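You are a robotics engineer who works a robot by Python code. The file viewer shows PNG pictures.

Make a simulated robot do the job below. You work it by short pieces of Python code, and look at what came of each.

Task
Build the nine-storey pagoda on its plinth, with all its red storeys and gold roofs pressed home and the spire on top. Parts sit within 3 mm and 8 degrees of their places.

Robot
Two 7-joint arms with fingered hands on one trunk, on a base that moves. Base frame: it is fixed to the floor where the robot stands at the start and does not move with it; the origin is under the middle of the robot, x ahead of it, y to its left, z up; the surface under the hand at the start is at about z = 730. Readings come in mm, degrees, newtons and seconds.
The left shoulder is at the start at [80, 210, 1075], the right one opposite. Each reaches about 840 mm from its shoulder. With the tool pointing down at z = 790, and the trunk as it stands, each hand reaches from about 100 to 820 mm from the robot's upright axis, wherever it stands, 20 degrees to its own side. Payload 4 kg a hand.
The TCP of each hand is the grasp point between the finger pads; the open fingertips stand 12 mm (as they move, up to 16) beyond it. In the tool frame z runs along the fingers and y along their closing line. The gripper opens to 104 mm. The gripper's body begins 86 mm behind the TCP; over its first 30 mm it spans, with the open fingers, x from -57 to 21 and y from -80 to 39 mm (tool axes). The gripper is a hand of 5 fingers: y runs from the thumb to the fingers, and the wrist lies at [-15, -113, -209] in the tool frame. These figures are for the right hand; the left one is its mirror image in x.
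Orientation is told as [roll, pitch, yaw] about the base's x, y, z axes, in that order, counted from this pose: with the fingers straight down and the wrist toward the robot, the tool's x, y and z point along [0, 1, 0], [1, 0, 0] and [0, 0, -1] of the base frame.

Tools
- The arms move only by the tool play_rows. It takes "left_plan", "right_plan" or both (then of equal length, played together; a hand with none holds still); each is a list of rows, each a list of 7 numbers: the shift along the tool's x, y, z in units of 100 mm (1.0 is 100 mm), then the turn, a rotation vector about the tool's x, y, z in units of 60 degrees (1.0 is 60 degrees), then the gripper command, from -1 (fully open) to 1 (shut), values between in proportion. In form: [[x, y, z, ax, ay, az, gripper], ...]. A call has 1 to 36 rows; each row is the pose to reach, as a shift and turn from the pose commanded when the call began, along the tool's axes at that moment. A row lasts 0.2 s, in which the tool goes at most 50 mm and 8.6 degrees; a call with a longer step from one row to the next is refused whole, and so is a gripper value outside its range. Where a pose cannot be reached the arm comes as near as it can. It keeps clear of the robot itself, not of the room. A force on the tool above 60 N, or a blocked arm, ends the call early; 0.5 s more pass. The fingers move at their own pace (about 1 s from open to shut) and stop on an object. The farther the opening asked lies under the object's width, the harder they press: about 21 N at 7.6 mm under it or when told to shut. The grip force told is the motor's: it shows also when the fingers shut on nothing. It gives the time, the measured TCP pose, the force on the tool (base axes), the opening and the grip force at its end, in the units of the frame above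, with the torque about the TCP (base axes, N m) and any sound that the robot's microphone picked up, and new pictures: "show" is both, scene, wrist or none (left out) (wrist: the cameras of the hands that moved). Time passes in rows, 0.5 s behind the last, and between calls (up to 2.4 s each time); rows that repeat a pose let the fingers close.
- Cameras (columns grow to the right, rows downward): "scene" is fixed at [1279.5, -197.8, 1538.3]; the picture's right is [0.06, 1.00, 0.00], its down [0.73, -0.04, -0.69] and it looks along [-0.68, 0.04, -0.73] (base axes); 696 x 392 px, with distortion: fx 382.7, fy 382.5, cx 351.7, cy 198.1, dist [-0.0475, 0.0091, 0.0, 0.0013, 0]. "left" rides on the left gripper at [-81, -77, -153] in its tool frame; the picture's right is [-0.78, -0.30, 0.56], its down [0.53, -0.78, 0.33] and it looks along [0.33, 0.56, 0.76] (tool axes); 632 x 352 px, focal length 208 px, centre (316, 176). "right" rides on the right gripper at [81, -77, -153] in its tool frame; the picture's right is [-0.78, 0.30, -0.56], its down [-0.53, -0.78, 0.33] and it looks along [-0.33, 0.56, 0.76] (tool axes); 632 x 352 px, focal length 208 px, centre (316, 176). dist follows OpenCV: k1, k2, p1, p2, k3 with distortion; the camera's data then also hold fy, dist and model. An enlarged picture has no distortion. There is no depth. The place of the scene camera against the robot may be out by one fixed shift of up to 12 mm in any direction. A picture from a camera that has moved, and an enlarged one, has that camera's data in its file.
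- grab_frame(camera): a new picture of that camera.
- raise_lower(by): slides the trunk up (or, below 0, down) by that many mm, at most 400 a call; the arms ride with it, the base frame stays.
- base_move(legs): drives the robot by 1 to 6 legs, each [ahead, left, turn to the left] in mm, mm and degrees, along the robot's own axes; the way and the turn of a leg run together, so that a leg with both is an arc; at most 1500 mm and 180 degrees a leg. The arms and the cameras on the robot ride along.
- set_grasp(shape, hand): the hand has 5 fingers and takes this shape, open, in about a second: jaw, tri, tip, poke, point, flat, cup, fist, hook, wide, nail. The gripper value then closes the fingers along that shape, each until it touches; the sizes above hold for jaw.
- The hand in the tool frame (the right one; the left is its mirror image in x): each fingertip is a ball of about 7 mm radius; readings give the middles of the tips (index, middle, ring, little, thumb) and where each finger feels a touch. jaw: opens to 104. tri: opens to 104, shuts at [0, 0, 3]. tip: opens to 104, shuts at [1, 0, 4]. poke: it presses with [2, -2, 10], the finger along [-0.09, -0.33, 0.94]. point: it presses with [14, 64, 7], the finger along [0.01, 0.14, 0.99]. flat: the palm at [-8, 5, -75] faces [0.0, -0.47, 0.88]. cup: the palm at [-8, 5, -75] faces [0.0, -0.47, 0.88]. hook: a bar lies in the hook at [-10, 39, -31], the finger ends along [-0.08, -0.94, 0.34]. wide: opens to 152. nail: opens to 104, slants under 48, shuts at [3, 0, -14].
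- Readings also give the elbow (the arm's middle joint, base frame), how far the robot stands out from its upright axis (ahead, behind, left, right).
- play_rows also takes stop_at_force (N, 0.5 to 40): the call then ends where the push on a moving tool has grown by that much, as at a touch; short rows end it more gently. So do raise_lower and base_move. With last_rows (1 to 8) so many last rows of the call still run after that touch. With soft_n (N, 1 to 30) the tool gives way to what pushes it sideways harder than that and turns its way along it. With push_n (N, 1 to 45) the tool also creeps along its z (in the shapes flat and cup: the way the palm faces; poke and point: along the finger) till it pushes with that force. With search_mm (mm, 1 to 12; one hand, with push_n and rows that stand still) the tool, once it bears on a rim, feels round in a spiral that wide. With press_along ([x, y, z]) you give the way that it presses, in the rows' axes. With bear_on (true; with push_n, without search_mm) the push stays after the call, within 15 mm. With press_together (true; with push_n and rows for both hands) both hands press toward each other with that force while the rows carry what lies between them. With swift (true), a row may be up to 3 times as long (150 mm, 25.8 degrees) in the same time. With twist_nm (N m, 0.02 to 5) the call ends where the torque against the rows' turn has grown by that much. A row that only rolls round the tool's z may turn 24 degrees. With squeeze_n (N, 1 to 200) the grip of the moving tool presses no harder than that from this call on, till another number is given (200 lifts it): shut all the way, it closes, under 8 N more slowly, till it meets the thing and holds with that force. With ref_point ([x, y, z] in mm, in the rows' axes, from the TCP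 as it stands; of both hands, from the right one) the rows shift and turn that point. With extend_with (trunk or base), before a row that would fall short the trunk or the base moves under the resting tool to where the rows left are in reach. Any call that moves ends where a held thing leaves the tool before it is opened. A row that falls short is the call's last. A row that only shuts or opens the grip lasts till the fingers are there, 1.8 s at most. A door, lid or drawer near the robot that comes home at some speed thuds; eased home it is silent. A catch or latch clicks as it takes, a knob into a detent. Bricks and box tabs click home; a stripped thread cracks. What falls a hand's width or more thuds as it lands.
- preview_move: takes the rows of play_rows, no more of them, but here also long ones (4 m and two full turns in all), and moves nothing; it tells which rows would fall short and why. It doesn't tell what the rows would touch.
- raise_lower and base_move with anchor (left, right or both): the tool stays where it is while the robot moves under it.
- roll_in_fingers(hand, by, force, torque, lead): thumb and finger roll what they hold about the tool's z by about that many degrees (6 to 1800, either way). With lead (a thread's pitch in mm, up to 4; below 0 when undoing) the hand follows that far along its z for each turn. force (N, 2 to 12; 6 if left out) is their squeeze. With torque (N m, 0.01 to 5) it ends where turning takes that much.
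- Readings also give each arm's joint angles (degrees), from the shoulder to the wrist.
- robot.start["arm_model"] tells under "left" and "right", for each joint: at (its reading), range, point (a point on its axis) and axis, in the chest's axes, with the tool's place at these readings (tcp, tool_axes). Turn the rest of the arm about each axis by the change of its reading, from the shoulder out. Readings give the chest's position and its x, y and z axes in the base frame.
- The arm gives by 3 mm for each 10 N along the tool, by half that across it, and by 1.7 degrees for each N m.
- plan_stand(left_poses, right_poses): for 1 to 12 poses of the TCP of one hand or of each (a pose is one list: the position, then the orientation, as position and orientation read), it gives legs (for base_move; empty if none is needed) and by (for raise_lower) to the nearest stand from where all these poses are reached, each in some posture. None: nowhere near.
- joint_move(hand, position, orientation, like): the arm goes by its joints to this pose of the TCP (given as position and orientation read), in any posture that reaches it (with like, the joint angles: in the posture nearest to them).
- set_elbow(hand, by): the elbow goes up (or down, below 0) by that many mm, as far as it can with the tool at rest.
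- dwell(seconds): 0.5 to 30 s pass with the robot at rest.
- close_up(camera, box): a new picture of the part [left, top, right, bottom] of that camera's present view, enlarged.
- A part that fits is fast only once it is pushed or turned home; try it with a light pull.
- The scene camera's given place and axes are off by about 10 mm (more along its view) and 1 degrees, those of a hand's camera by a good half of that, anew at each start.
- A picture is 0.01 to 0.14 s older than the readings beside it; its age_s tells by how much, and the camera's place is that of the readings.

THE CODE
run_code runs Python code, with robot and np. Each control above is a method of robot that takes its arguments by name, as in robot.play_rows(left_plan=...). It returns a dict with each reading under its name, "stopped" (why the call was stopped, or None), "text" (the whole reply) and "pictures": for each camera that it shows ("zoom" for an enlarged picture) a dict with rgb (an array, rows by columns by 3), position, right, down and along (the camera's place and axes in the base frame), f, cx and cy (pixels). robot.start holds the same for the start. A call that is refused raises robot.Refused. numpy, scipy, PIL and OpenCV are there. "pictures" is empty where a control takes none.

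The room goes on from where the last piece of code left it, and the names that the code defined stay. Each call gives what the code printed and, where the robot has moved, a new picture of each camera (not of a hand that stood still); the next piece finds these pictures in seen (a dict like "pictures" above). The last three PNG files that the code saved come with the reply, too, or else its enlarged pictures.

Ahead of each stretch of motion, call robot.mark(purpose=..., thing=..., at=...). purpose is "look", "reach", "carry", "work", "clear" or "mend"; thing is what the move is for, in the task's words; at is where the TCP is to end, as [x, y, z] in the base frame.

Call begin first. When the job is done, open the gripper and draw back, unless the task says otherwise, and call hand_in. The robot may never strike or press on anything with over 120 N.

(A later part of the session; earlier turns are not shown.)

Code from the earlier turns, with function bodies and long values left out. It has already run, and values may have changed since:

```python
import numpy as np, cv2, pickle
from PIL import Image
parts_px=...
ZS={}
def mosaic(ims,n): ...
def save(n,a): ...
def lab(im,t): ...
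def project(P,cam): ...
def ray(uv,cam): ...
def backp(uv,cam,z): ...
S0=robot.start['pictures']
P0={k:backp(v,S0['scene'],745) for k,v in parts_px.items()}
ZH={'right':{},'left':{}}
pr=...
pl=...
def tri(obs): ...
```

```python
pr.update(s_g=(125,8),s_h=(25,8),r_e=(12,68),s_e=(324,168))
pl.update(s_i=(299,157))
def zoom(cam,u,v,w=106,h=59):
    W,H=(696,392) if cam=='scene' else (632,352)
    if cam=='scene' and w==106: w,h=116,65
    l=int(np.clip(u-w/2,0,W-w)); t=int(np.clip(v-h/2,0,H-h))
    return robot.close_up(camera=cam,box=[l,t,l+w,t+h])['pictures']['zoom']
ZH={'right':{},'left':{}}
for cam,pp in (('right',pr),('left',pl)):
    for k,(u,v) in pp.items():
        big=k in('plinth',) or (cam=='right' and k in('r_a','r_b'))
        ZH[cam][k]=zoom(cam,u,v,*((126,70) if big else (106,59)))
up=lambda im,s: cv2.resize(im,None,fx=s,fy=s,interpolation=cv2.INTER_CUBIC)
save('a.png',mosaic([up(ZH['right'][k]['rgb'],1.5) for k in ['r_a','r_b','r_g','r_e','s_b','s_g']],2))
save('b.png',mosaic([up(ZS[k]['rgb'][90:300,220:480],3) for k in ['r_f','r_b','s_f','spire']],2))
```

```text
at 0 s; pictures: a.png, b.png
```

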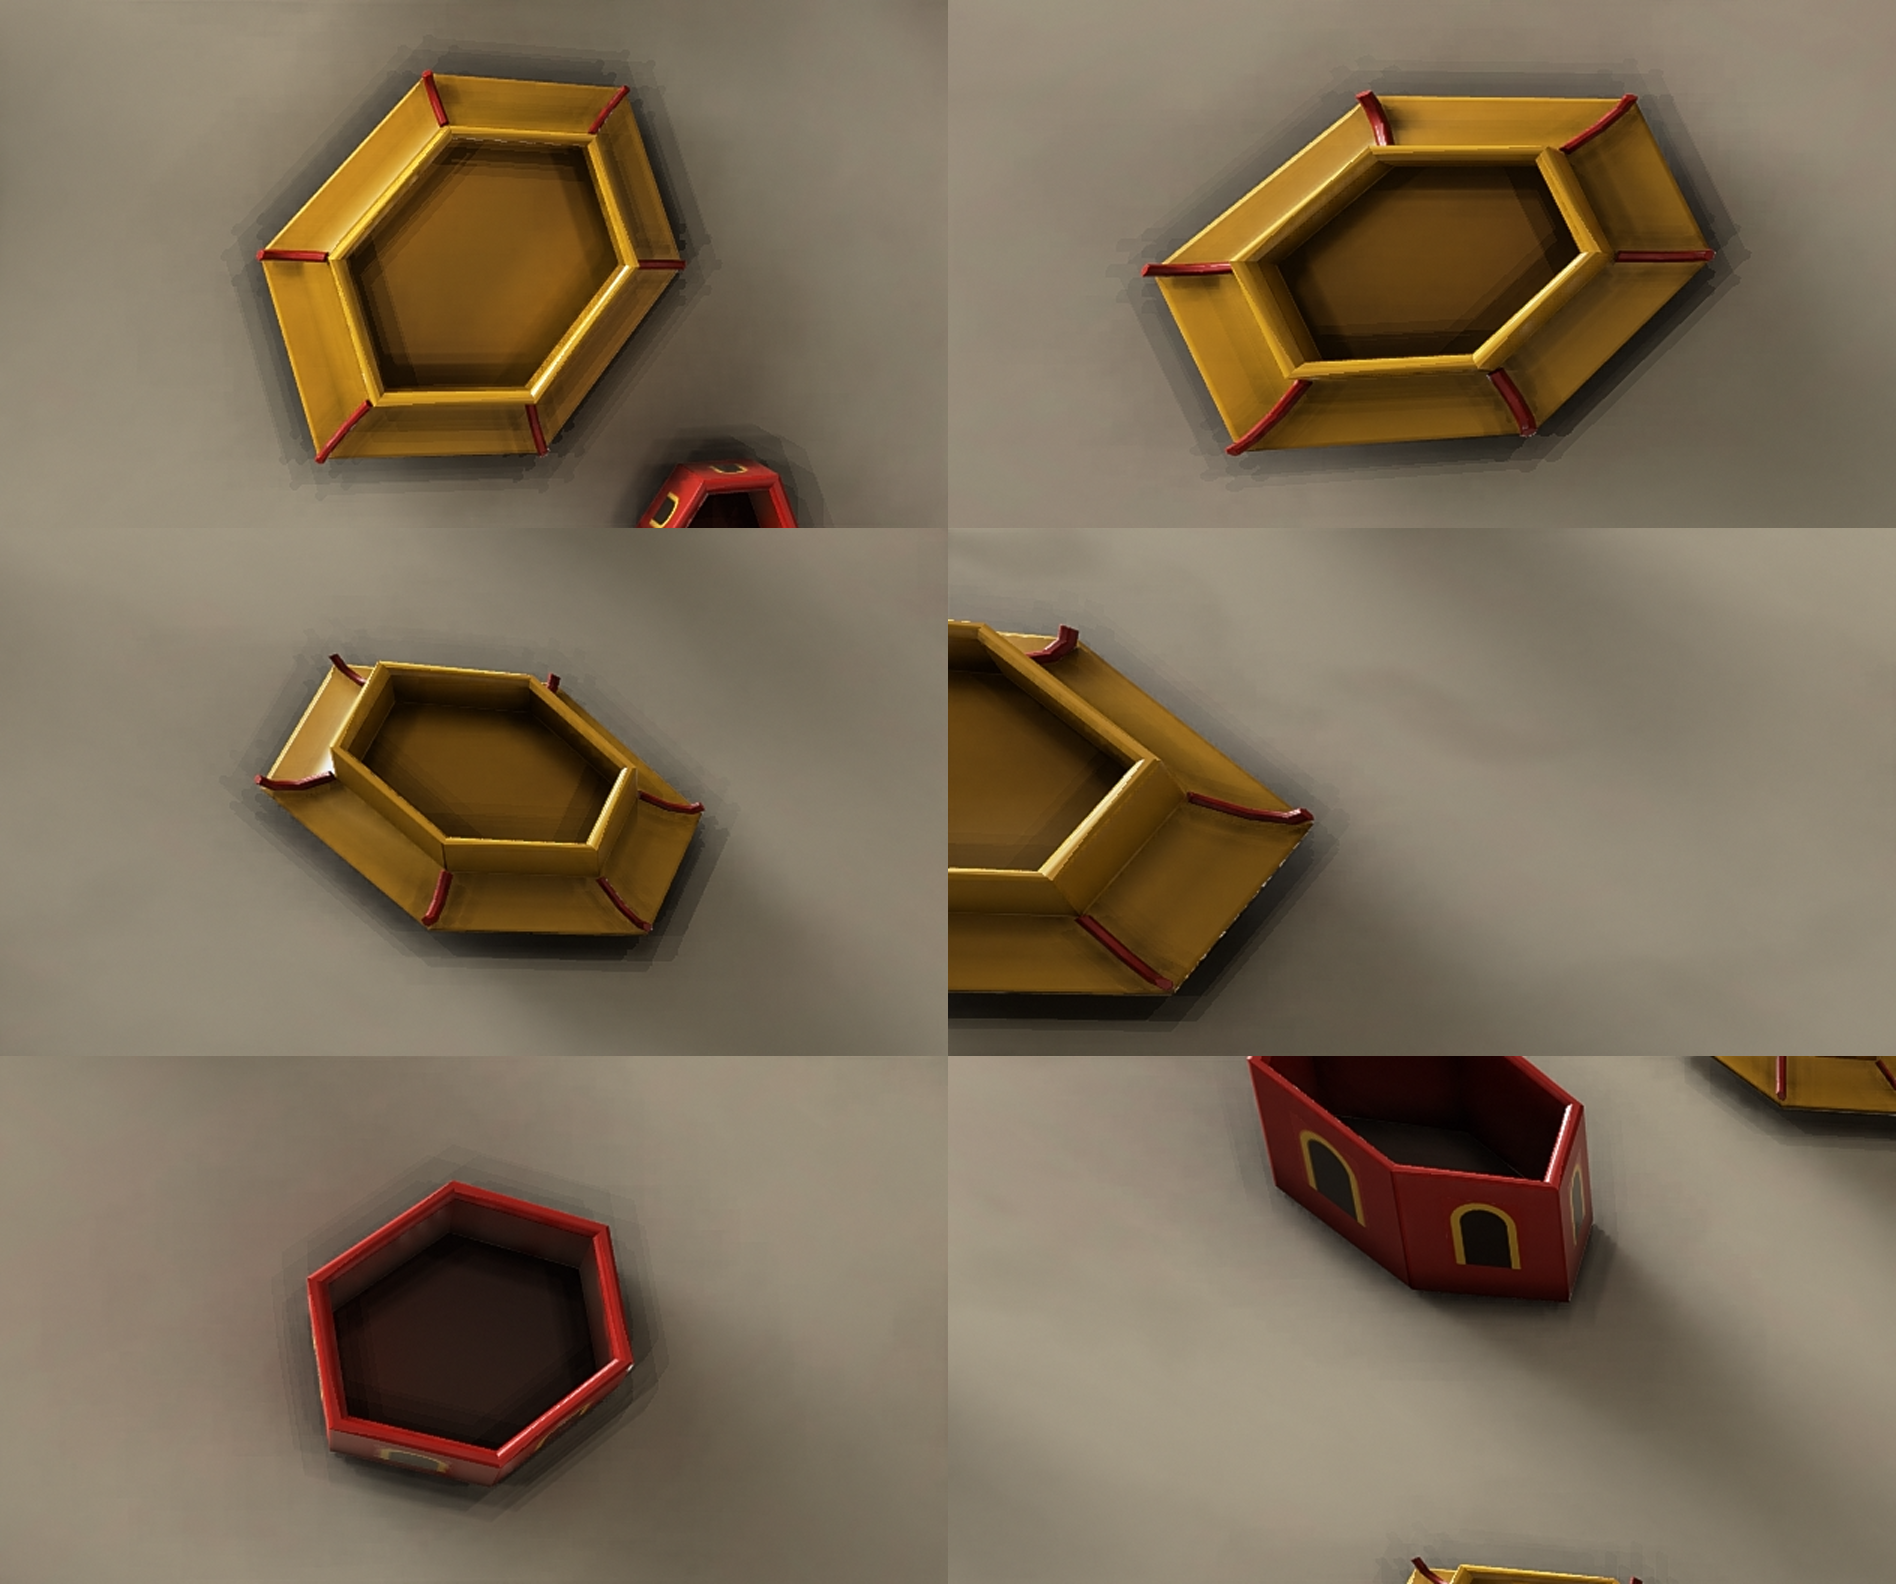

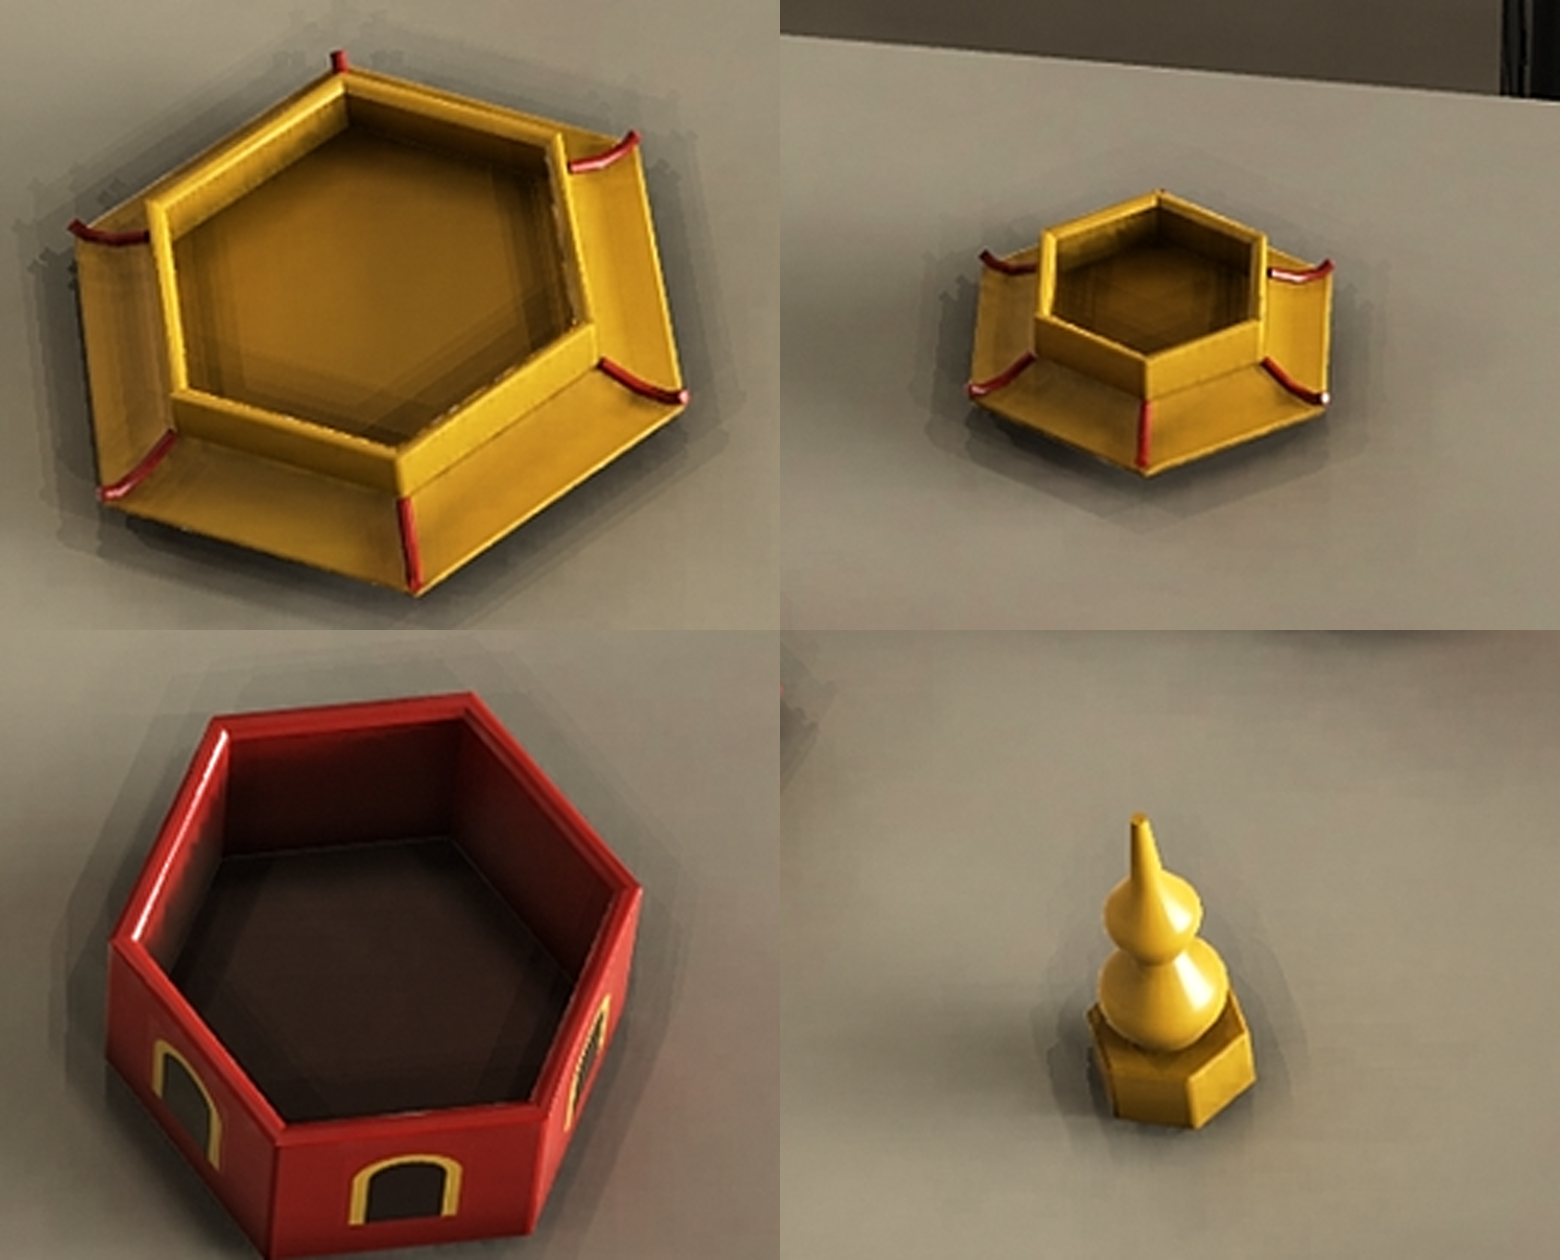

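```python
from scipy import ndimage as ndi
from scipy.optimize import least_squares
from scipy.spatial.transform import Rotation as Rot
def segmask(rgb):
    f=cv2.GaussianBlur(rgb.astype(np.float32),(0,0),0.8)
    s=(f[...,0]-f[...,2])/(f[...,0]+15)
    return s>0.42
def contour_of(z,uv,n=120):
    rgb=z['rgb']; m=ndi.binary_fill_holes(ndi.binary_closing(segmask(rgb),iterations=2))
    L,N=ndi.label(m)
    best=None
    for i in range(1,N+1):
        ys,xs=np.nonzero(L==i)
        if len(xs)<300: continue
        d=np.hypot(xs.mean()-uv[0],ys.mean()-uv[1])
        if best is None or d<best[0]: best=(d,i)
    mm=(L==best[1]).astype(np.uint8)
    c=max(cv2.findContours(mm,cv2.RETR_EXTERNAL,cv2.CHAIN_APPROX_NONE)[0],key=len)[:,0,:].astype(float)
    cs=ndi.gaussian_filter1d(c,3,axis=0,mode='wrap'); t=np.roll(cs,-2,0)-np.roll(cs,2,0); t/=np.linalg.norm(t,axis=1)[:,None]+1e-9
    nrm=np.stack([-t[:,1],t[:,0]],1)
    if np.mean(np.sum(nrm*(c-c.mean(0)),1))<0: nrm=-nrm
    idx=np.linspace(0,len(c)-1,n).astype(int)
    f=rgb.astype(np.float32); ch=cv2.GaussianBlur(f[...,0]-f[...,2],(0,0),0.7)
    out=[];H,W=mm.shape
    s=np.arange(-3,3.01,0.25)
    for i in idx:
        if not(5<c[i,0]<W-6 and 5<c[i,1]<H-6): continue
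        pts=c[i]+s[:,None]*nrm[i]
        v=ndi.map_coordinates(ch,[pts[:,1],pts[:,0]],order=1)
        g=-np.gradient(v); g=np.clip(g,0,None)**3
        out.append(c[i]+nrm[i]*(g@s)/(g.sum()+1e-9)+0.5)   # pixel centres at +0.5
    return np.array(out)
def zuv(z,uv,cam0):
    d=ray(uv,cam0); return project(z['position']+d*500,z)
OBS=[]
for k in parts_px:
    OBS.append(dict(k=k,cam='scene',z=ZS[k],c=contour_of(ZS[k],zuv(ZS[k],parts_px[k],S0['scene']))))
for cam,pp in (('right',pr),('left',pl)):
    for k,uv in pp.items():
        if (cam,k) in (('right','s_e'),('left','s_i')): continue
        z=ZH[cam][k]
        OBS.append(dict(k=k,cam=cam,z=z,c=contour_of(z,zuv(z,uv,S0[cam]))))
ims=[]
for o in OBS:
    im=o['z']['rgb'].copy()
    for p in o['c']: cv2.circle(im,(int(p[0]),int(p[1])),2,(0,255,255),-1)
    ims.append(lab(cv2.resize(im,(316,176)),o['cam'][0]+' '+o['k']))
save('a.png',mosaic(ims,6))
```

```text
at 0 s; pictures: a.png
```

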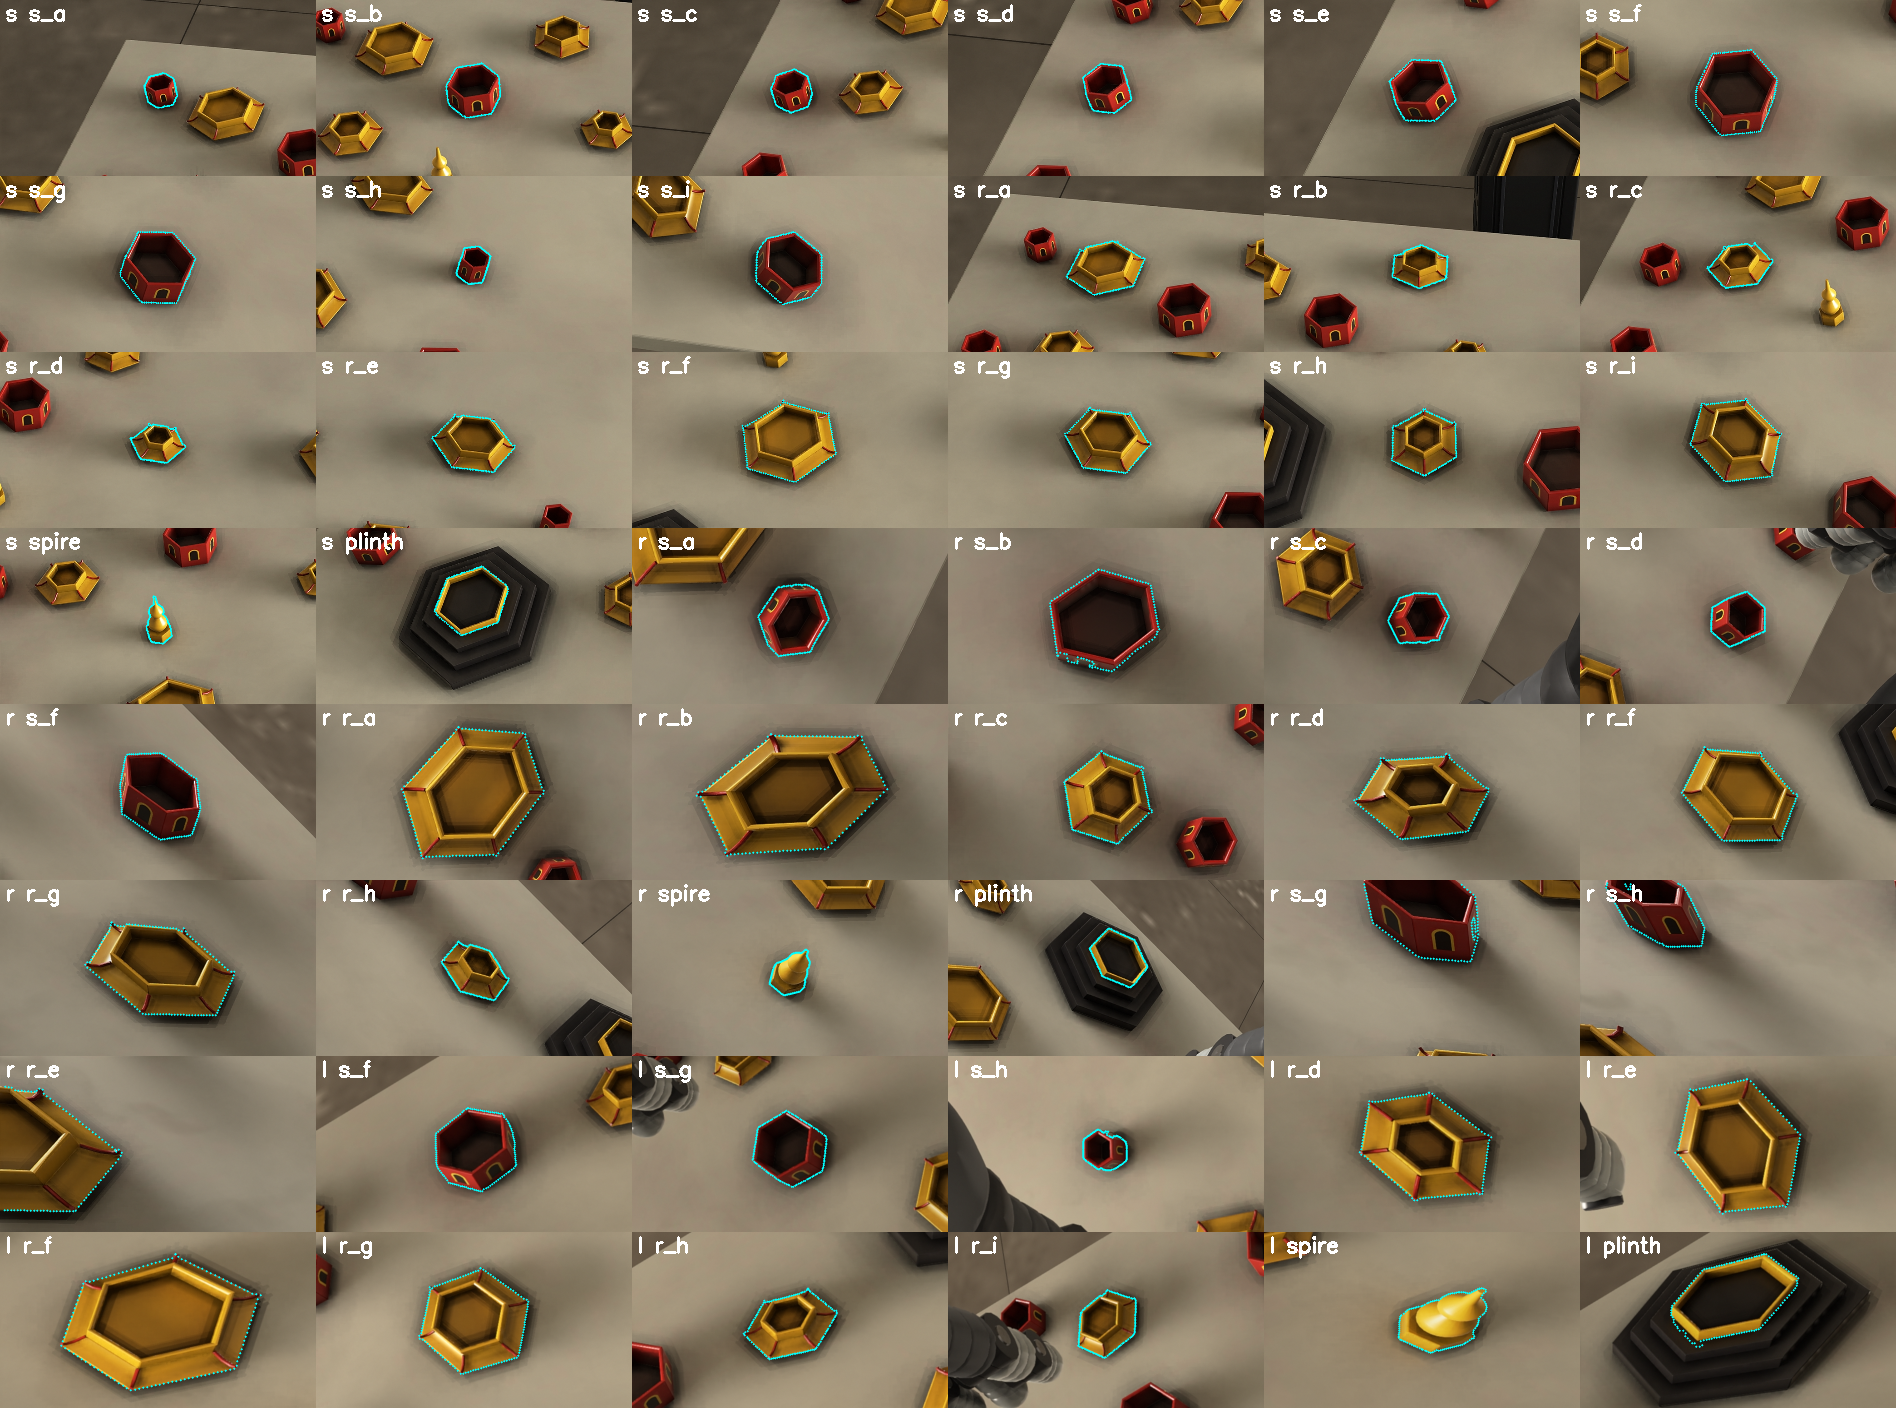

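```python
def hexv(x,y,psi,W,z):
    a=np.radians(psi+30+60*np.arange(6)); R=W/np.sqrt(3)
    return np.stack([x+R*np.cos(a),y+R*np.sin(a),np.full(6,z)],1)
def corr(z,e):
    R=np.stack([z['right'],z['down'],z['along']],1)
    U,_,Vt=np.linalg.svd(R); R=U@Vt
    R2=R@Rot.from_rotvec(np.radians(e[3:6])).as_matrix()
    o=dict(z); o.update(position=z['position']+R@e[:3],right=R2[:,0],down=R2[:,1],along=R2[:,2]); return o
def sd_hull(c,uv):
    h=cv2.convexHull(uv.astype(np.float32),returnPoints=False)[:,0]; P=uv[h]
    E=np.roll(P,-1,0)-P; n=np.stack([E[:,1],-E[:,0]],1); n/=np.linalg.norm(n,axis=1)[:,None]+1e-12
    if np.sum(n[0]*(P[0]-P.mean(0)))<0: n=-n
    return np.max(c@n.T-np.sum(n*P,1),1)
def pieces(k,p,g,z0):
    if k[:2]=='s_': return [np.vstack([hexv(p[0],p[1],p[2],p[3],z0),hexv(p[0],p[1],p[2],p[3],z0+p[4])])]
    if k[:2]=='r_':
        return [np.vstack([hexv(p[0],p[1],p[2],p[3],z0+g[0]),hexv(p[0],p[1],p[2],p[3],z0+g[0]+g[1])]),
                np.vstack([hexv(p[0],p[1],p[2],p[4],z0+g[0]+3),hexv(p[0],p[1],p[2],p[4],z0+g[2])])]
    if k=='plinth': return [np.vstack([hexv(p[0],p[1],p[2],p[3],z0+p[4]-g[3]),hexv(p[0],p[1],p[2],p[3],z0+p[4])])]
def sil_res(c,pcs,cam):
    return np.min([sd_hull(c,project(P,cam)) for P in pcs],0)
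keys=[k for k in parts_px if k!='spire']
g0=np.array([7,1.0,20,7.])
# single-view starts
init={}
for o in OBS:
    k=o['k']
    if o['cam']!='scene' or k=='spire': continue
    zz=(712 if k!='plinth' else 735)
    c0=backp(o['c'].mean(0),o['z'],zz); best=None
    for psi in range(0,60,10):
        if k[:2]=='s_': p=[c0[0],c0[1],psi,45,28]
        elif k[:2]=='r_': p=[c0[0],c0[1],psi,70,45]
        else: p=[c0[0],c0[1],psi,70,37]
        def f(p):
            ex=[0.3*(p[3]-p[4]-25)] if k[:2]=='r_' else ([p[4]-37] if k=='plinth' else [])
            return np.r_[sil_res(o['c'],pieces(k,p,g0,700),o['z']),ex]
        r=least_squares(f,p,loss='soft_l1')
        if best is None or r.cost<best.cost: best=r
    init[k]=best.x; print(k,best.x.round(1),round(best.cost,1))
```

```text
s_a [ 339.9 -457.3   18.2   30.6   25.3] 10.2
s_b [ 462.3 -283.1   10.    50.9   29.9] 9.0
s_c [ 510.8 -500.    24.4   34.8   26.5] 14.9
s_d [ 629.6 -507.   -12.1   38.4   28.5] 13.9
s_e [ 753.6 -539.5   -5.6   46.9   29.9] 14.1
s_f [ 876.6 -128.9   62.8   59.4   32.3] 5.7
s_g [802.1  52.4  56.   55.   31.4] 6.0
s_h [668.7 115.3   4.4  26.5  25.2] 7.8
s_i [1001.6  143.2    9.6   43.1   28.6] 6.5
r_a [ 380.1 -377.5   16.2   79.2   59.4] 21.4
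r_b [ 371.3 -181.1   24.5   62.9   43.1] 20.1
r_c [ 512.2 -415.2   66.6   59.    39.1] 32.8
r_d [ 523.1 -138.    45.3  -50.5   31. ] 58.3
r_e [554.1  55.3  47.7  74.5  55.1] 23.4
r_f [ 695.9 -295.6   38.2   83.3   58.3] 52.2
r_g [692.8 -57.5  48.3  70.7  45.7] 30.3
r_h [ 840.8 -248.3   30.    55.1   30.1] 25.7
r_i [933.5  55.9  63.2  67.1  42.1] 27.9
plinth [ 846.2 -413.3   79.1   66.6   37. ] 7.1
at 0 s; pictures: none, as the robot has not moved
```

```python
from scipy.sparse import lil_matrix
init['r_d'][3]=50.5
for k in keys:
    if k[:2]=='r_': init[k][4]=init[k][3]-21
camn=['scene','right','left']
def unpack(x):
    E={c:x[6*i:6*i+6] for i,c in enumerate(camn)}; z0=x[18]; g=x[19:23]
    P={k:x[23+5*i:28+5*i] for i,k in enumerate(keys)}
    return E,z0,g,P
x0=np.r_[np.zeros(18),730,g0,np.concatenate([init[k] for k in keys])]
OB=[o for o in OBS if o['k']!='spire']
# coarse start from centres
def coarse(x):
    E={c:x[6*i:6*i+6] for i,c in enumerate(camn)}; r=[]
    for o in OB:
        if (o['cam'],o['k']) in (('right','s_g'),('right','s_h'),('right','r_e')): continue
        i=keys.index(o['k']); X=np.r_[x[19+2*i:21+2*i],x[18]+{'s':14,'r':9,'p':34}[o['k'][0]]]
        c=(o['c'].max(0)+o['c'].min(0))/2
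        r+=list((project(X,corr(o['z'],E[o['cam']]))-c)/3)
    r+=list(x[:18]/SIG); r.append((x[18]-730)/10)
    return np.array(r)
SIG=np.r_[[12]*3,[1]*3,[4]*3,[.5]*3,[4]*3,[.5]*3]
rc=least_squares(coarse,np.r_[np.zeros(18),730,np.concatenate([init[k][:2] for k in keys])],loss='soft_l1')
print(rc.x[:19].round(2),rc.cost)
x0[:19]=rc.x[:19]
for i,k in enumerate(keys): x0[23+5*i:25+5*i]=rc.x[19+2*i:21+2*i]
def fun(x):
    E,z0,g,P=unpack(x); r=[]
    for o in OB: r.append(sil_res(o['c'],pieces(o['k'],P[o['k']],g,z0),corr(o['z'],E[o['cam']]))*0.7)
    r.append(x[:18]/SIG); r.append([(z0-730)/10]); r.append([(P[k][3]-P[k][4]-21)/3 for k in keys if k[:2]=='r_'])
    return np.concatenate(r)
def sparsity():
    n=len(fun(x0)); S=lil_matrix((n,len(x0)),dtype=int); j=0
    for o in OB:
        m=len(o['c']); ci=camn.index(o['cam']); i=keys.index(o['k'])
        S[j:j+m,6*ci:6*ci+6]=1; S[j:j+m,18:23]=1; S[j:j+m,23+5*i:28+5*i]=1; j+=m
    S[j:,:]=1
    return S
def GN(fun,x,iters=15,fs=0.7,eps=1e-3,verbose=False):
    lam=1e-4
    cost=lambda r: np.sum(np.log1p((r[:nrob[0]]/fs)**2))*fs**2+np.sum(r[nrob[0]:]**2)
    for it in range(iters):
        r=fun(x); J=np.stack([(fun(x+eps*np.eye(len(x))[i])-r)/eps for i in range(len(x))],1)
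        w=np.ones(len(r)); w[:nrob[0]]=1/(1+(r[:nrob[0]]/fs)**2)
        H=J.T@(J*w[:,None]); b=J.T@(w*r); c0=cost(r)
        for _ in range(8):
            dx=-np.linalg.solve(H+lam*np.diag(np.diag(H))*1e-3+1e-9*np.eye(len(x)),b)
            if cost(fun(x+dx))<c0: x=x+dx; lam/=3; break
            lam*=10
        if verbose: print(it,c0)
    return x,H
nrob=[sum(len(o['c']) for o in OB)]
import time; t=time.time()
x1,_=GN(fun,x0,4,fs=4); x1,H=GN(fun,x1,8,fs=0.6); print(time.time()-t)
E,z0,g,P=unpack(x1); sd=np.sqrt(np.diag(np.linalg.inv(H)))
print({c:e.round(2) for c,e in E.items()},z0,g,sd[:23].round(2))
for k in keys: print(k,P[k].round(1))
for o in OB:
    r=sil_res(o['c'],pieces(o['k'],P[o['k']],g,z0),corr(o['z'],E[o['cam']])); print(o['cam'][0],o['k'],np.median(abs(r)).round(2),end='; ')
```

```text
[ 3.6600e+00 -1.1850e+01  5.5800e+00  1.1800e+00 -1.3000e-01 -1.3100e+00
 -6.5000e-01  8.9000e-01  1.0900e+00  1.0000e-01 -3.3000e-01  2.0000e-01
 -1.4200e+00 -1.9200e+00 -7.6000e-01  7.4000e-01 -1.4000e-01  5.0000e-02
  7.2537e+02] 13.927752058549894
22.95350933074951
{'scene': array([  8.22, -13.47,   4.64,   0.95,  -0.34,  -1.23]), 'right': array([-3.  ,  1.94,  0.46,  0.37, -0.15,  0.13]), 'left': array([-0.95, -4.82, -0.91,  0.56, -0.19,  0.22])} 724.9551646543946 [ 5.99162336  0.22153663 20.17995644  9.44329438] [2.96 4.24 8.37 0.02 0.05 0.05 2.78 3.12 2.72 0.04 0.03 0.06 2.94 2.76
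 2.71 0.05 0.04 0.06 5.33 0.11 0.11 0.34 0.28]
s_a [ 328.1 -455.3   19.5   30.2   25.7]
s_b [ 445.5 -280.4   11.6   50.5   29.8]
s_c [ 501.  -493.    25.2   34.1   26.6]
s_d [ 619.5 -497.2  -10.1   38.3   27.2]
s_e [ 743.8 -525.9   -4.    46.4   28.9]
s_f [ 855.6 -119.7   64.2   58.6   31.6]
s_g [776.6  58.6  57.3  54.7  30.7]
s_h [641.4 119.1   5.9  26.3  25.1]
s_i [973.1 151.4  10.6  42.5  28.1]
r_a [ 364.2 -375.7   17.7   79.2   56.4]
r_b [ 349.2 -180.9   26.2   62.9   40.8]
r_c [ 498.7 -410.    68.2   58.9   36.4]
r_d [ 501.2 -135.1   46.6   50.8   28.6]
r_e [526.6  58.2  49.2  75.   52.7]
r_f [ 678.9 -287.9   39.7   83.2   62.2]
r_g [669.4 -52.1  49.6  71.   48.9]
r_h [ 822.2 -238.1   31.4   54.8   32.8]
r_i [906.9  64.3  64.3  67.   45.3]
plinth [ 834.7 -399.2   80.6   64.5   41. ]
s s_a 0.34; s s_b 0.25; s s_c 0.24; s s_d 0.37; s s_e 0.28; s s_f 0.17; s s_g 0.21; s s_h 0.17; s s_i 0.22; s r_a 0.17; s r_b 0.27; s r_c 0.19; s r_d 0.13; s r_e 0.11; s r_f 0.17; s r_g 0.15; s r_h 0.14; s r_i 0.09; s plinth 0.27; r s_a 0.21; r s_b 0.22; r s_c 0.29; r s_d 0.17; r s_f 0.16; r r_a 0.16; r r_b 0.14; r r_c 0.11; r r_d 0.11; r r_f 0.23; r r_g 0.29; r r_h 0.19; r plinth 0.2; r s_g 0.33; r s_h 0.43; r r_e 0.28; l s_f 0.29; l s_g 0.23; l s_h 0.26; l r_d 0.28; l r_e 0.32; l r_f 0.27; l r_g 0.31; l r_h 0.22; l r_i 0.15; l plinth 0.49;
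at 0 s; pictures: none, as the robot has not moved
```

```python
sc=corr(S0['scene'],E['scene'])
for uv in [(242,147),(576,176),(143,347),(665,390),(450,390)]: print(uv,backp(uv,sc,z0).round(0))
a=robot.close_up(camera='scene',box=[200,0,540,192])['pictures']['zoom']
b=robot.close_up(camera='scene',box=[120,290,300,392])['pictures']['zoom']
c=robot.close_up(camera='right',box=[0,252,180,352])['pictures']['zoom']
d=robot.close_up(camera='left',box=[100,200,370,352])['pictures']['zoom']
save('a.png',mosaic([a['rgb'],b['rgb'],c['rgb'],d['rgb']],2))
for P_ in [(0,0,1074),(0,0,725),(0,0,400),(100,0,725),(-100,0,725),(270,0,300),(270,0,0)]: print(P_,project(P_,sc).round(0))
print(robot.start['text'])
print(robot.plan_stand(right_poses=[[835,-399,790,0,0,0],[856,-120,745,0,0,4]]))
```

```text
(242, 147) [ 215. -517.  725.]
(576, 176) [392. 581. 725.]
(143, 347) [ 912. -624.  725.]
(665, 390) [1045.  478.  725.]
(450, 390) [1020.   29.  725.]
(0, 0, 1074) [393.  18.]
(0, 0, 725) [386. 110.]
(0, 0, 400) [380. 173.]
(100, 0, 725) [388. 125.]
(-100, 0, 725) [383.  96.]
(270, 0, 300) [385. 234.]
(270, 0, 0) [380. 274.]
time: 0.0
left_position: [587.2, -11.0, 1064.1]
left_orientation: [0.1, 0.1, -0.1]
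left_wrist_force: [0.4, -0.4, 0.5]
left_torque: [0.01, -0.02, 0.0]
left_grip_width: 103.7
left_gripper_force: 0.0
left_shape: jaw
left_fingertips: [[-5.6, 57.5, 3.0], [11.1, 58.7, 4.0], [27.7, 59.8, 0.5], [42.6, 56.6, -19.1], [-0.2, -58.6, 1.8]]
left_joint angles: [-24.8, 81.8, -4.8, 65.4, -12.0, -113.0, 18.8]
left_elbow: [346.6, 87.8, 1015.8]
right_position: [443.9, -391.6, 1040.4]
right_orientation: [0.1, 0.0, 0.0]
right_wrist_force: [-1.1, 0.2, 0.0]
right_torque: [0.05, 0.01, 0.01]
right_grip_width: 103.6
right_gripper_force: 0.0
right_shape: jaw
right_fingertips: [[6.0, 57.8, 2.9], [-10.9, 59.6, 3.5], [-28.5, 58.8, -0.4], [-43.9, 56.9, -19.4], [0.6, -59.0, 2.2]]
right_joint angles: [62.8, 76.1, -28.6, 98.5, 63.7, -115.4, 10.1]
right_elbow: [205.0, -468.2, 984.6]
trunk travel left (down, up): [-450.0, 390.0]
robot x, y, heading: [-2.2, 1.7, -0.3]
stands out: [663.0, 270.0, 294.0, 539.0]
chest position: [3.1, -1.5, 1074.3]
chest axes: [[1.0, 0.0, -0.0028], [0.0, 1.0, 0.0016], [0.0028, -0.0016, 1.0]]
{'stopped': None, 'text': 'legs: [[225.0, 0.0, 0.0]]\nby: 0.0', 'legs': [[225.0, 0.0, 0.0]], 'by': 0.0, 'pictures': {}}
at 0 s; pictures: scene, a.png
```

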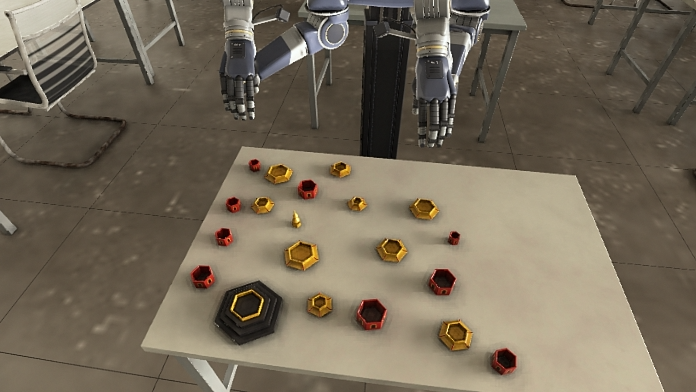

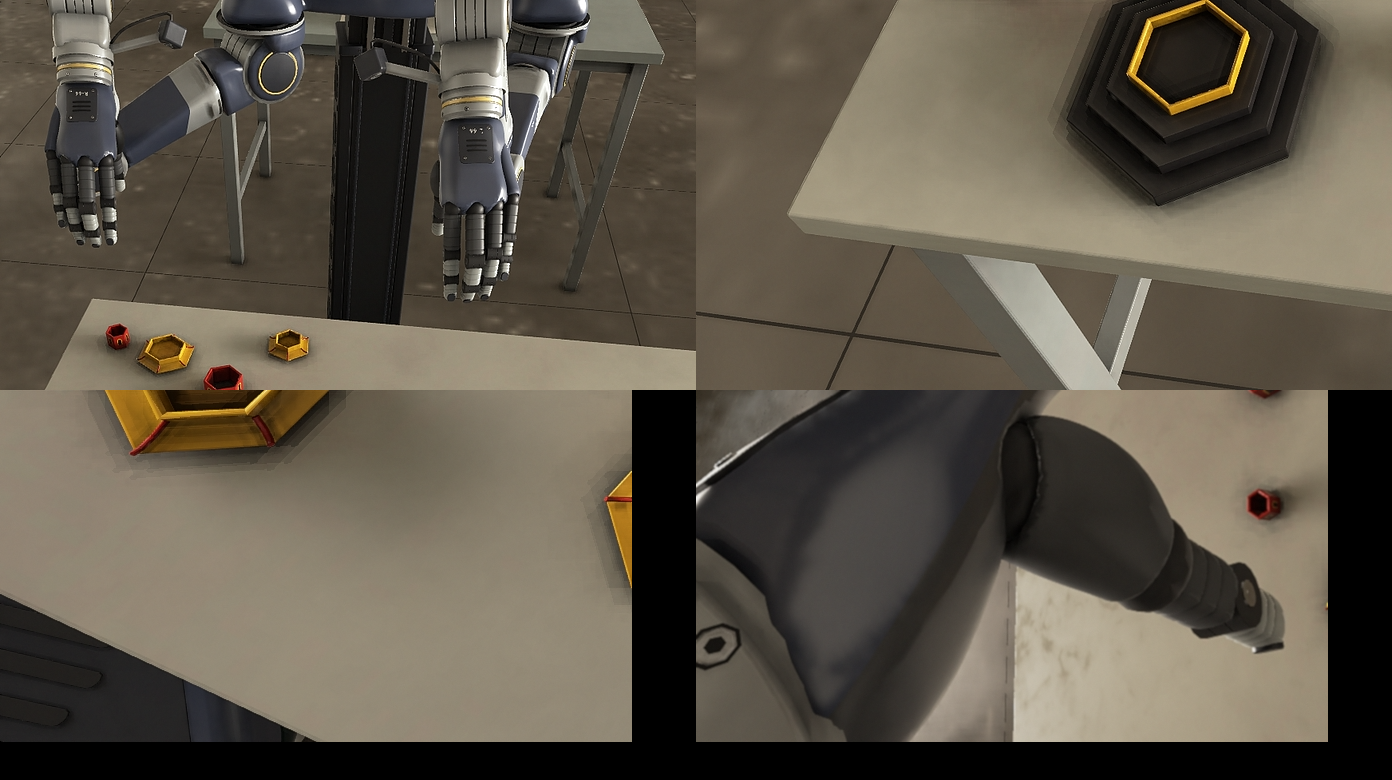

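```python
AM=robot.start['arm_model']
def rodr(a,t):
    K=np.array([[0,-a[2],a[1]],[a[2],0,-a[0]],[-a[1],a[0],0]]); return np.eye(3)+np.sin(t)*K+(1-np.cos(t))*K@K
class Arm:
    def __init__(s,h):
        m=AM[h]; s.q0=np.array(m['at']); s.rng=np.array(m['range']); s.p=np.array(m['point']); s.a=np.array(m['axis']); s.a/=np.linalg.norm(s.a,axis=1)[:,None]
        s.tcp=np.array(m['tcp']); U,_,Vt=np.linalg.svd(np.array(m['tool_axes']).T); s.R=U@Vt
    def fk(s,q):
        R=np.eye(3);t=np.zeros(3);ps=[];as_=[]
        for i in range(7):
            p=R@s.p[i]+t;a=R@s.a[i];ps.append(p);as_.append(a)
            Q=rodr(a,np.radians(q[i]-s.q0[i])); R=Q@R; t=Q@(t-p)+p
        return R@s.tcp+t,R@s.R,np.array(ps),np.array(as_)
    def ik(s,pos,Rt,q,it=60,null=0.15):
        q=np.array(q,float); mid=s.rng.mean(1); half=(s.rng[:,1]-s.rng[:,0])/2
        for k in range(it):
            p,R,ps,a=s.fk(q); e=np.r_[(pos-p)/300,Rot.from_matrix(Rt@R.T).as_rotvec()]
            J=np.vstack([(np.cross(a,p-ps)/300).T,a.T])
            Ji=J.T@np.linalg.inv(J@J.T+1e-4*np.eye(6))
            u=(q-mid)/half
            dq=Ji@e+(np.eye(7)-Ji@J)@(-null*(u**5*3+0.1*u))*(k<it-10)
            dq*=min(1,0.3/(abs(dq).max()+1e-9))
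            q=np.clip(q+np.degrees(dq),s.rng[:,0],s.rng[:,1])
        p,R,ps,a=s.fk(q)
        return q,np.linalg.norm(pos-p)+300*np.linalg.norm(Rot.from_matrix(Rt@R.T).as_rotvec()),ps
ARM={h:Arm(h) for h in('left','right')}
R0=np.array([[0,1,0],[1,0,0],[0,0,-1.]]).T
def Rof(rpy): return Rot.from_euler('xyz',rpy,degrees=True).as_matrix()@R0
Rz=lambda d: Rot.from_euler('z',d,degrees=True).as_matrix()
A=ARM['right']; p,R,ps,a=A.fk(A.q0)
print(np.linalg.norm(ps[3]-ps[1]),np.linalg.norm(ps[5]-ps[3]))
for q4 in (2,10,20,30,45,147):
    q=A.q0.copy();q[3]=q4;ps=A.fk(q)[2];print(q4,np.linalg.norm(ps[5]-ps[1]))
print(A.fk([0,90,0,2,0,0,0])[2].round(0))
def best_q(pos,yaw,stand,h='right',q0=None):
    x,y,hd,zc=stand; Rb=Rz(hd)
    pc=Rb.T@(np.array(pos)-[x,y,zc]); Rc=Rb.T@Rof([0,0,yaw])
    if q0 is None:
        az=np.degrees(np.arctan2(pc[1]+208,pc[0]-77)); q0=[np.clip(-az+25,-100,100),75,-30,80,40,-80,0]
    q,e,ps=ARM[h].ik(pc,Rc,q0,it=40)
    m=np.min(np.minimum(q-ARM[h].rng[:,0],ARM[h].rng[:,1]-q))
    return q,e,m,(ps@Rb.T+[x,y,zc])
SO=['s_f','s_g','s_b','s_e','s_i','s_d','s_c','s_a','s_h']; RO=['r_f','r_a','r_e','r_g','r_i','r_b','r_c','r_h','r_d']
ORDER=[k for pair in zip(SO,RO) for k in pair]+['spire']
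P['spire']=np.array([567,-307,0,22,14.])
def report(stand,ks=ORDER,tz=(790,950,1080)):
    for k in list(ks)+[('plinth',z) for z in tz]:
        kk,z=(k,745) if isinstance(k,str) else k
        out=[]
        for yaw in np.arange(-120,121,60)+(P[kk][2]+30)%60-30:
            q,e,m,ps=best_q([P[kk][0],P[kk][1],z],yaw,stand)
            if e<2 and m>3: out.append(f"{yaw:.0f}:m{m:.0f}/q4={q[3]:.0f}")
        print(k,out)
t=time.time();report((150,-30,25,1074));print(time.time()-t)
```

```text
300.6339135892689 300.6594585240917
2 599.1745408900233
10 594.1968835036058
20 583.9080914937292
30 569.1754063436666
45 538.99839463975
147 132.0754965801417
[[  77. -208.   71.]
 [  77. -208.    1.]
 [ 167. -208.    1.]
 [ 377. -208.  -19.]
 [ 472. -208.    5.]
 [ 676. -208.   13.]
 [ 746. -208.   15.]]
s_f ['-56:m21/q4=56', '4:m42/q4=74', '64:m40/q4=50']
r_f ['-140:m19/q4=71', '-80:m9/q4=99', '-20:m29/q4=113', '40:m15/q4=97', '100:m19/q4=69']
s_g ['-63:m13/q4=44', '-3:m30/q4=78', '57:m45/q4=73', '117:m26/q4=31']
r_a ['-102:m5/q4=142', '-42:m9/q4=138']
s_b ['-108:m10/q4=133', '12:m10/q4=137']
r_e ['-131:m11/q4=73', '-71:m19/q4=88', '-11:m4/q4=113', '49:m23/q4=124', '109:m36/q4=106']
s_e ['-124:m17/q4=38', '-64:m37/q4=72', '-4:m34/q4=64']
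r_g ['-130:m11/q4=61', '-70:m18/q4=87', '-10:m20/q4=111', '50:m29/q4=107', '110:m31/q4=80']
s_i []
r_i ['4:m38/q4=40', '64:m9/q4=11']
s_d ['-130:m21/q4=76', '-70:m29/q4=100', '-10:m21/q4=93', '50:m5/q4=62', '110:m5/q4=33']
r_b []
s_c ['-95:m21/q4=114', '-35:m22/q4=113']
r_c ['-52:m17/q4=130']
s_a ['-101:m13/q4=134', '-41:m10/q4=123']
r_h ['-89:m15/q4=55', '-29:m32/q4=82', '31:m38/q4=73', '91:m22/q4=30']
s_h ['-54:m16/q4=66', '6:m21/q4=95', '66:m39/q4=94', '126:m32/q4=65']
r_d ['-133:m22/q4=108', '-13:m5/q4=142', '47:m9/q4=138']
spire ['-120:m8/q4=107', '-60:m19/q4=128', '0:m20/q4=127', '120:m5/q4=87']
('plinth', 790) ['-99:m16/q4=42', '-39:m33/q4=72', '21:m35/q4=57']
('plinth', 950) ['-99:m7/q4=42', '-39:m18/q4=71', '21:m27/q4=56']
('plinth', 1080) ['-39:m14/q4=59', '21:m20/q4=42']
1.7008085250854492
at 0 s; pictures: none, as the robot has not moved
```

```python
cc=corr(c,E['right'])
for uv in [(183,292),(190,350),(288,348),(283,340),(305,350),(100,290),(65,325),(0,255)]:
    print(uv,[backp(uv,cc,z).round(0)[:2] for z in (100,200,300,400)])
bb=corr(b,E['scene'])
for uv in [(215,250),(270,255),(335,265),(365,390),(430,385),(425,278),(452,280),(403,350),(420,385)]:
    print(uv,[backp(uv,bb,z).round(0)[:2] for z in (690,600,400,200)])
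save('a.png',up(np.clip(c['rgb'][170:,:380].astype(float)*2,0,255).astype(np.uint8),3))
def stand_for(S,hd,zc): 
    o=Rz(hd)@[77,-208,0]; return (S[0]-o[0],S[1]-o[1],hd,zc)
for S,hd,zc in [((250,-230),5,1170),((230,-280),5,1170),((260,-200),10,1200)]:
    st=stand_for(S,hd,zc); print(np.round(st), 'edge dist',round((298+0.161*st[1]-st[0])*.987)); report(st)
```

```text
(183, 292) [array([ 106., -150.]), array([ 130., -164.]), array([ 154., -179.]), array([ 177., -194.])]
(190, 350) [array([  73., -183.]), array([  99., -194.]), array([ 126., -206.]), array([ 153., -218.])]
(288, 348) [array([  87., -245.]), array([ 112., -251.]), array([ 138., -257.]), array([ 163., -262.])]
(283, 340) [array([  91., -237.]), array([ 116., -244.]), array([ 141., -251.]), array([ 166., -257.])]
(305, 350) [array([  88., -257.]), array([ 113., -262.]), array([ 139., -267.]), array([ 164., -272.])]
(100, 290) [array([  96., -100.]), array([ 120., -119.]), array([ 145., -138.]), array([ 170., -158.])]
(65, 325) [array([ 71., -98.]), array([  98., -117.]), array([ 125., -137.]), array([ 152., -156.])]
(0, 255) [array([102., -28.]), array([126., -54.]), array([150., -80.]), array([ 174., -106.])]
(215, 250) [array([ 920., -567.]), array([ 883., -607.]), array([ 802., -695.]), array([ 720., -784.])]
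(270, 255) [array([ 924., -533.]), array([ 888., -569.]), array([ 807., -650.]), array([ 727., -730.])]
(335, 265) [array([ 931., -492.]), array([ 896., -524.]), array([ 817., -595.]), array([ 739., -666.])]
(365, 390) [array([1002., -459.]), array([ 974., -488.]), array([ 912., -551.]), array([ 850., -614.])]
(430, 385) [array([1001., -423.]), array([ 973., -448.]), array([ 910., -502.]), array([ 848., -557.])]
(425, 278) [array([ 941., -437.]), array([ 906., -463.]), array([ 830., -521.]), array([ 754., -579.])]
(452, 280) [array([ 943., -421.]), array([ 908., -445.]), array([ 832., -499.]), array([ 756., -554.])]
(403, 350) [array([ 981., -442.]), array([ 951., -469.]), array([ 884., -528.]), array([ 817., -587.])]
(420, 385) [array([1001., -429.]), array([ 972., -454.]), array([ 910., -510.]), array([ 848., -566.])]
[ 155.  -30.    5. 1170.] edge dist 136
s_f ['4:m40/q4=42']
r_f ['-140:m11/q4=39', '-80:m18/q4=75', '-20:m48/q4=93', '40:m40/q4=79', '100:m26/q4=46']
s_g ['-3:m41/q4=43', '57:m35/q4=37']
r_a ['-102:m24/q4=123', '-42:m20/q4=127', '18:m28/q4=115', '138:m9/q4=97']
s_b ['-108:m23/q4=110', '-48:m22/q4=125', '12:m24/q4=123', '132:m23/q4=95']
r_e ['-131:m10/q4=37', '-71:m8/q4=60', '-11:m23/q4=89', '49:m48/q4=99', '109:m39/q4=80']
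s_e ['-64:m49/q4=52', '-4:m46/q4=48']
r_g ['-130:m7/q4=9', '-70:m15/q4=56', '-10:m38/q4=85', '50:m50/q4=82', '110:m34/q4=51']
s_i []
r_i []
s_d ['-130:m16/q4=56', '-70:m40/q4=84', '-10:m45/q4=82', '50:m29/q4=51']
r_b ['-94:m17/q4=116', '-34:m16/q4=126', '86:m24/q4=123']
s_c ['-95:m30/q4=99', '-35:m43/q4=104', '25:m16/q4=84', '85:m14/q4=58', '145:m12/q4=53']
r_c ['-112:m10/q4=99', '-52:m32/q4=115', '8:m30/q4=105', '68:m4/q4=83', '128:m20/q4=69']
s_a ['-101:m25/q4=122', '-41:m28/q4=119', '139:m15/q4=89']
r_h ['-29:m51/q4=55', '31:m45/q4=47']
s_h ['-54:m21/q4=26', '6:m41/q4=67', '66:m57/q4=66', '126:m19/q4=21']
r_d ['-133:m18/q4=82', '-13:m30/q4=117', '47:m31/q4=116', '107:m17/q4=97']
spire ['-60:m33/q4=106', '0:m37/q4=110', '60:m17/q4=91', '120:m24/q4=68']
('plinth', 790) ['-39:m48/q4=50', '21:m33/q4=35']
('plinth', 950) ['-99:m12/q4=14', '-39:m29/q4=60', '21:m40/q4=48']
('plinth', 1080) ['-39:m21/q4=55', '21:m31/q4=42']
[ 135.  -80.    5. 1170.] edge dist 148
s_f ['4:m25/q4=27']
r_f ['-140:m9/q4=27', '-80:m18/q4=67', '-20:m46/q4=89', '40:m45/q4=79', '100:m29/q4=44']
s_g ['-3:m17/q4=19', '57:m11/q4=13']
r_a ['-102:m26/q4=121', '-42:m14/q4=129', '18:m26/q4=121', '138:m15/q4=100']
s_b ['-48:m26/q4=121', '12:m23/q4=124', '72:m10/q4=110', '132:m31/q4=94']
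r_e ['-71:m10/q4=41', '-11:m24/q4=77', '49:m51/q4=89', '109:m43/q4=69']
s_e ['-64:m46/q4=52', '-4:m51/q4=53']
r_g ['-70:m17/q4=39', '-10:m38/q4=74', '50:m54/q4=74', '110:m36/q4=39']
s_i []
r_i []
s_d ['-130:m15/q4=55', '-70:m35/q4=85', '-10:m47/q4=87', '50:m31/q4=59', '110:m14/q4=18']
r_b ['-34:m24/q4=120', '26:m10/q4=129', '86:m24/q4=123']
s_c ['-95:m24/q4=100', '-35:m38/q4=109', '25:m20/q4=91', '85:m15/q4=67', '145:m15/q4=58']
r_c ['-112:m3/q4=97', '-52:m32/q4=115', '8:m37/q4=110', '68:m6/q4=88', '128:m22/q4=72']
s_a ['-101:m23/q4=124', '-41:m22/q4=125', '19:m19/q4=110']
r_h ['-29:m43/q4=45', '31:m39/q4=41']
s_h ['6:m46/q4=51', '66:m49/q4=51']
r_d ['-133:m16/q4=71', '-13:m37/q4=110', '47:m35/q4=112', '107:m30/q4=92']
spire ['-120:m9/q4=77', '-60:m24/q4=101', '0:m38/q4=109', '60:m23/q4=92', '120:m26/q4=68']
('plinth', 790) ['-39:m43/q4=45', '21:m33/q4=35']
('plinth', 950) ['-39:m29/q4=56', '21:m41/q4=48']
('plinth', 1080) ['-39:m20/q4=51', '21:m32/q4=42']
[ 148.   -9.   10. 1200.] edge dist 147
s_f ['4:m40/q4=42']
r_f ['-140:m12/q4=38', '-80:m23/q4=73', '-20:m55/q4=89', '40:m40/q4=74', '100:m26/q4=39']
s_g ['-3:m45/q4=47', '57:m38/q4=40']
r_a ['-102:m30/q4=117', '-42:m27/q4=119', '18:m26/q4=105', '138:m4/q4=90']
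s_b ['-108:m24/q4=107', '-48:m25/q4=120', '12:m31/q4=116', '132:m16/q4=89']
r_e ['-131:m12/q4=43', '-71:m7/q4=64', '-11:m28/q4=91', '49:m48/q4=99', '109:m37/q4=81']
s_e ['-64:m43/q4=45', '-4:m36/q4=38']
r_g ['-130:m9/q4=19', '-70:m17/q4=60', '-10:m45/q4=85', '50:m52/q4=81', '110:m35/q4=51']
s_i []
r_i []
s_d ['-130:m20/q4=50', '-70:m48/q4=79', '-10:m48/q4=74', '50:m30/q4=39']
r_b ['-94:m18/q4=114', '-34:m10/q4=122', '26:m9/q4=123', '86:m25/q4=117']
s_c ['-95:m38/q4=93', '-35:m51/q4=96', '25:m18/q4=74', '85:m14/q4=46', '145:m4/q4=42']
r_c ['-112:m19/q4=95', '-52:m39/q4=108', '8:m32/q4=97', '68:m4/q4=74', '128:m20/q4=61']
s_a ['-101:m33/q4=114', '-41:m38/q4=109', '139:m18/q4=80']
r_h ['-29:m51/q4=53', '31:m41/q4=43']
s_h ['-54:m21/q4=35', '6:m45/q4=70', '66:m59/q4=68', '126:m26/q4=28']
r_d ['-133:m4/q4=82', '-73:m30/q4=100', '-13:m32/q4=115', '47:m35/q4=112', '107:m7/q4=94']
spire ['-120:m4/q4=81', '-60:m43/q4=103', '0:m43/q4=104', '60:m17/q4=84', '120:m23/q4=63']
('plinth', 790) ['-39:m44/q4=46', '21:m25/q4=27']
('plinth', 950) ['-99:m16/q4=18', '-39:m34/q4=60', '21:m41/q4=45']
('plinth', 1080) ['-99:m11/q4=13', '-39:m23/q4=58', '21:m32/q4=43']
at 0 s; pictures: a.png
```

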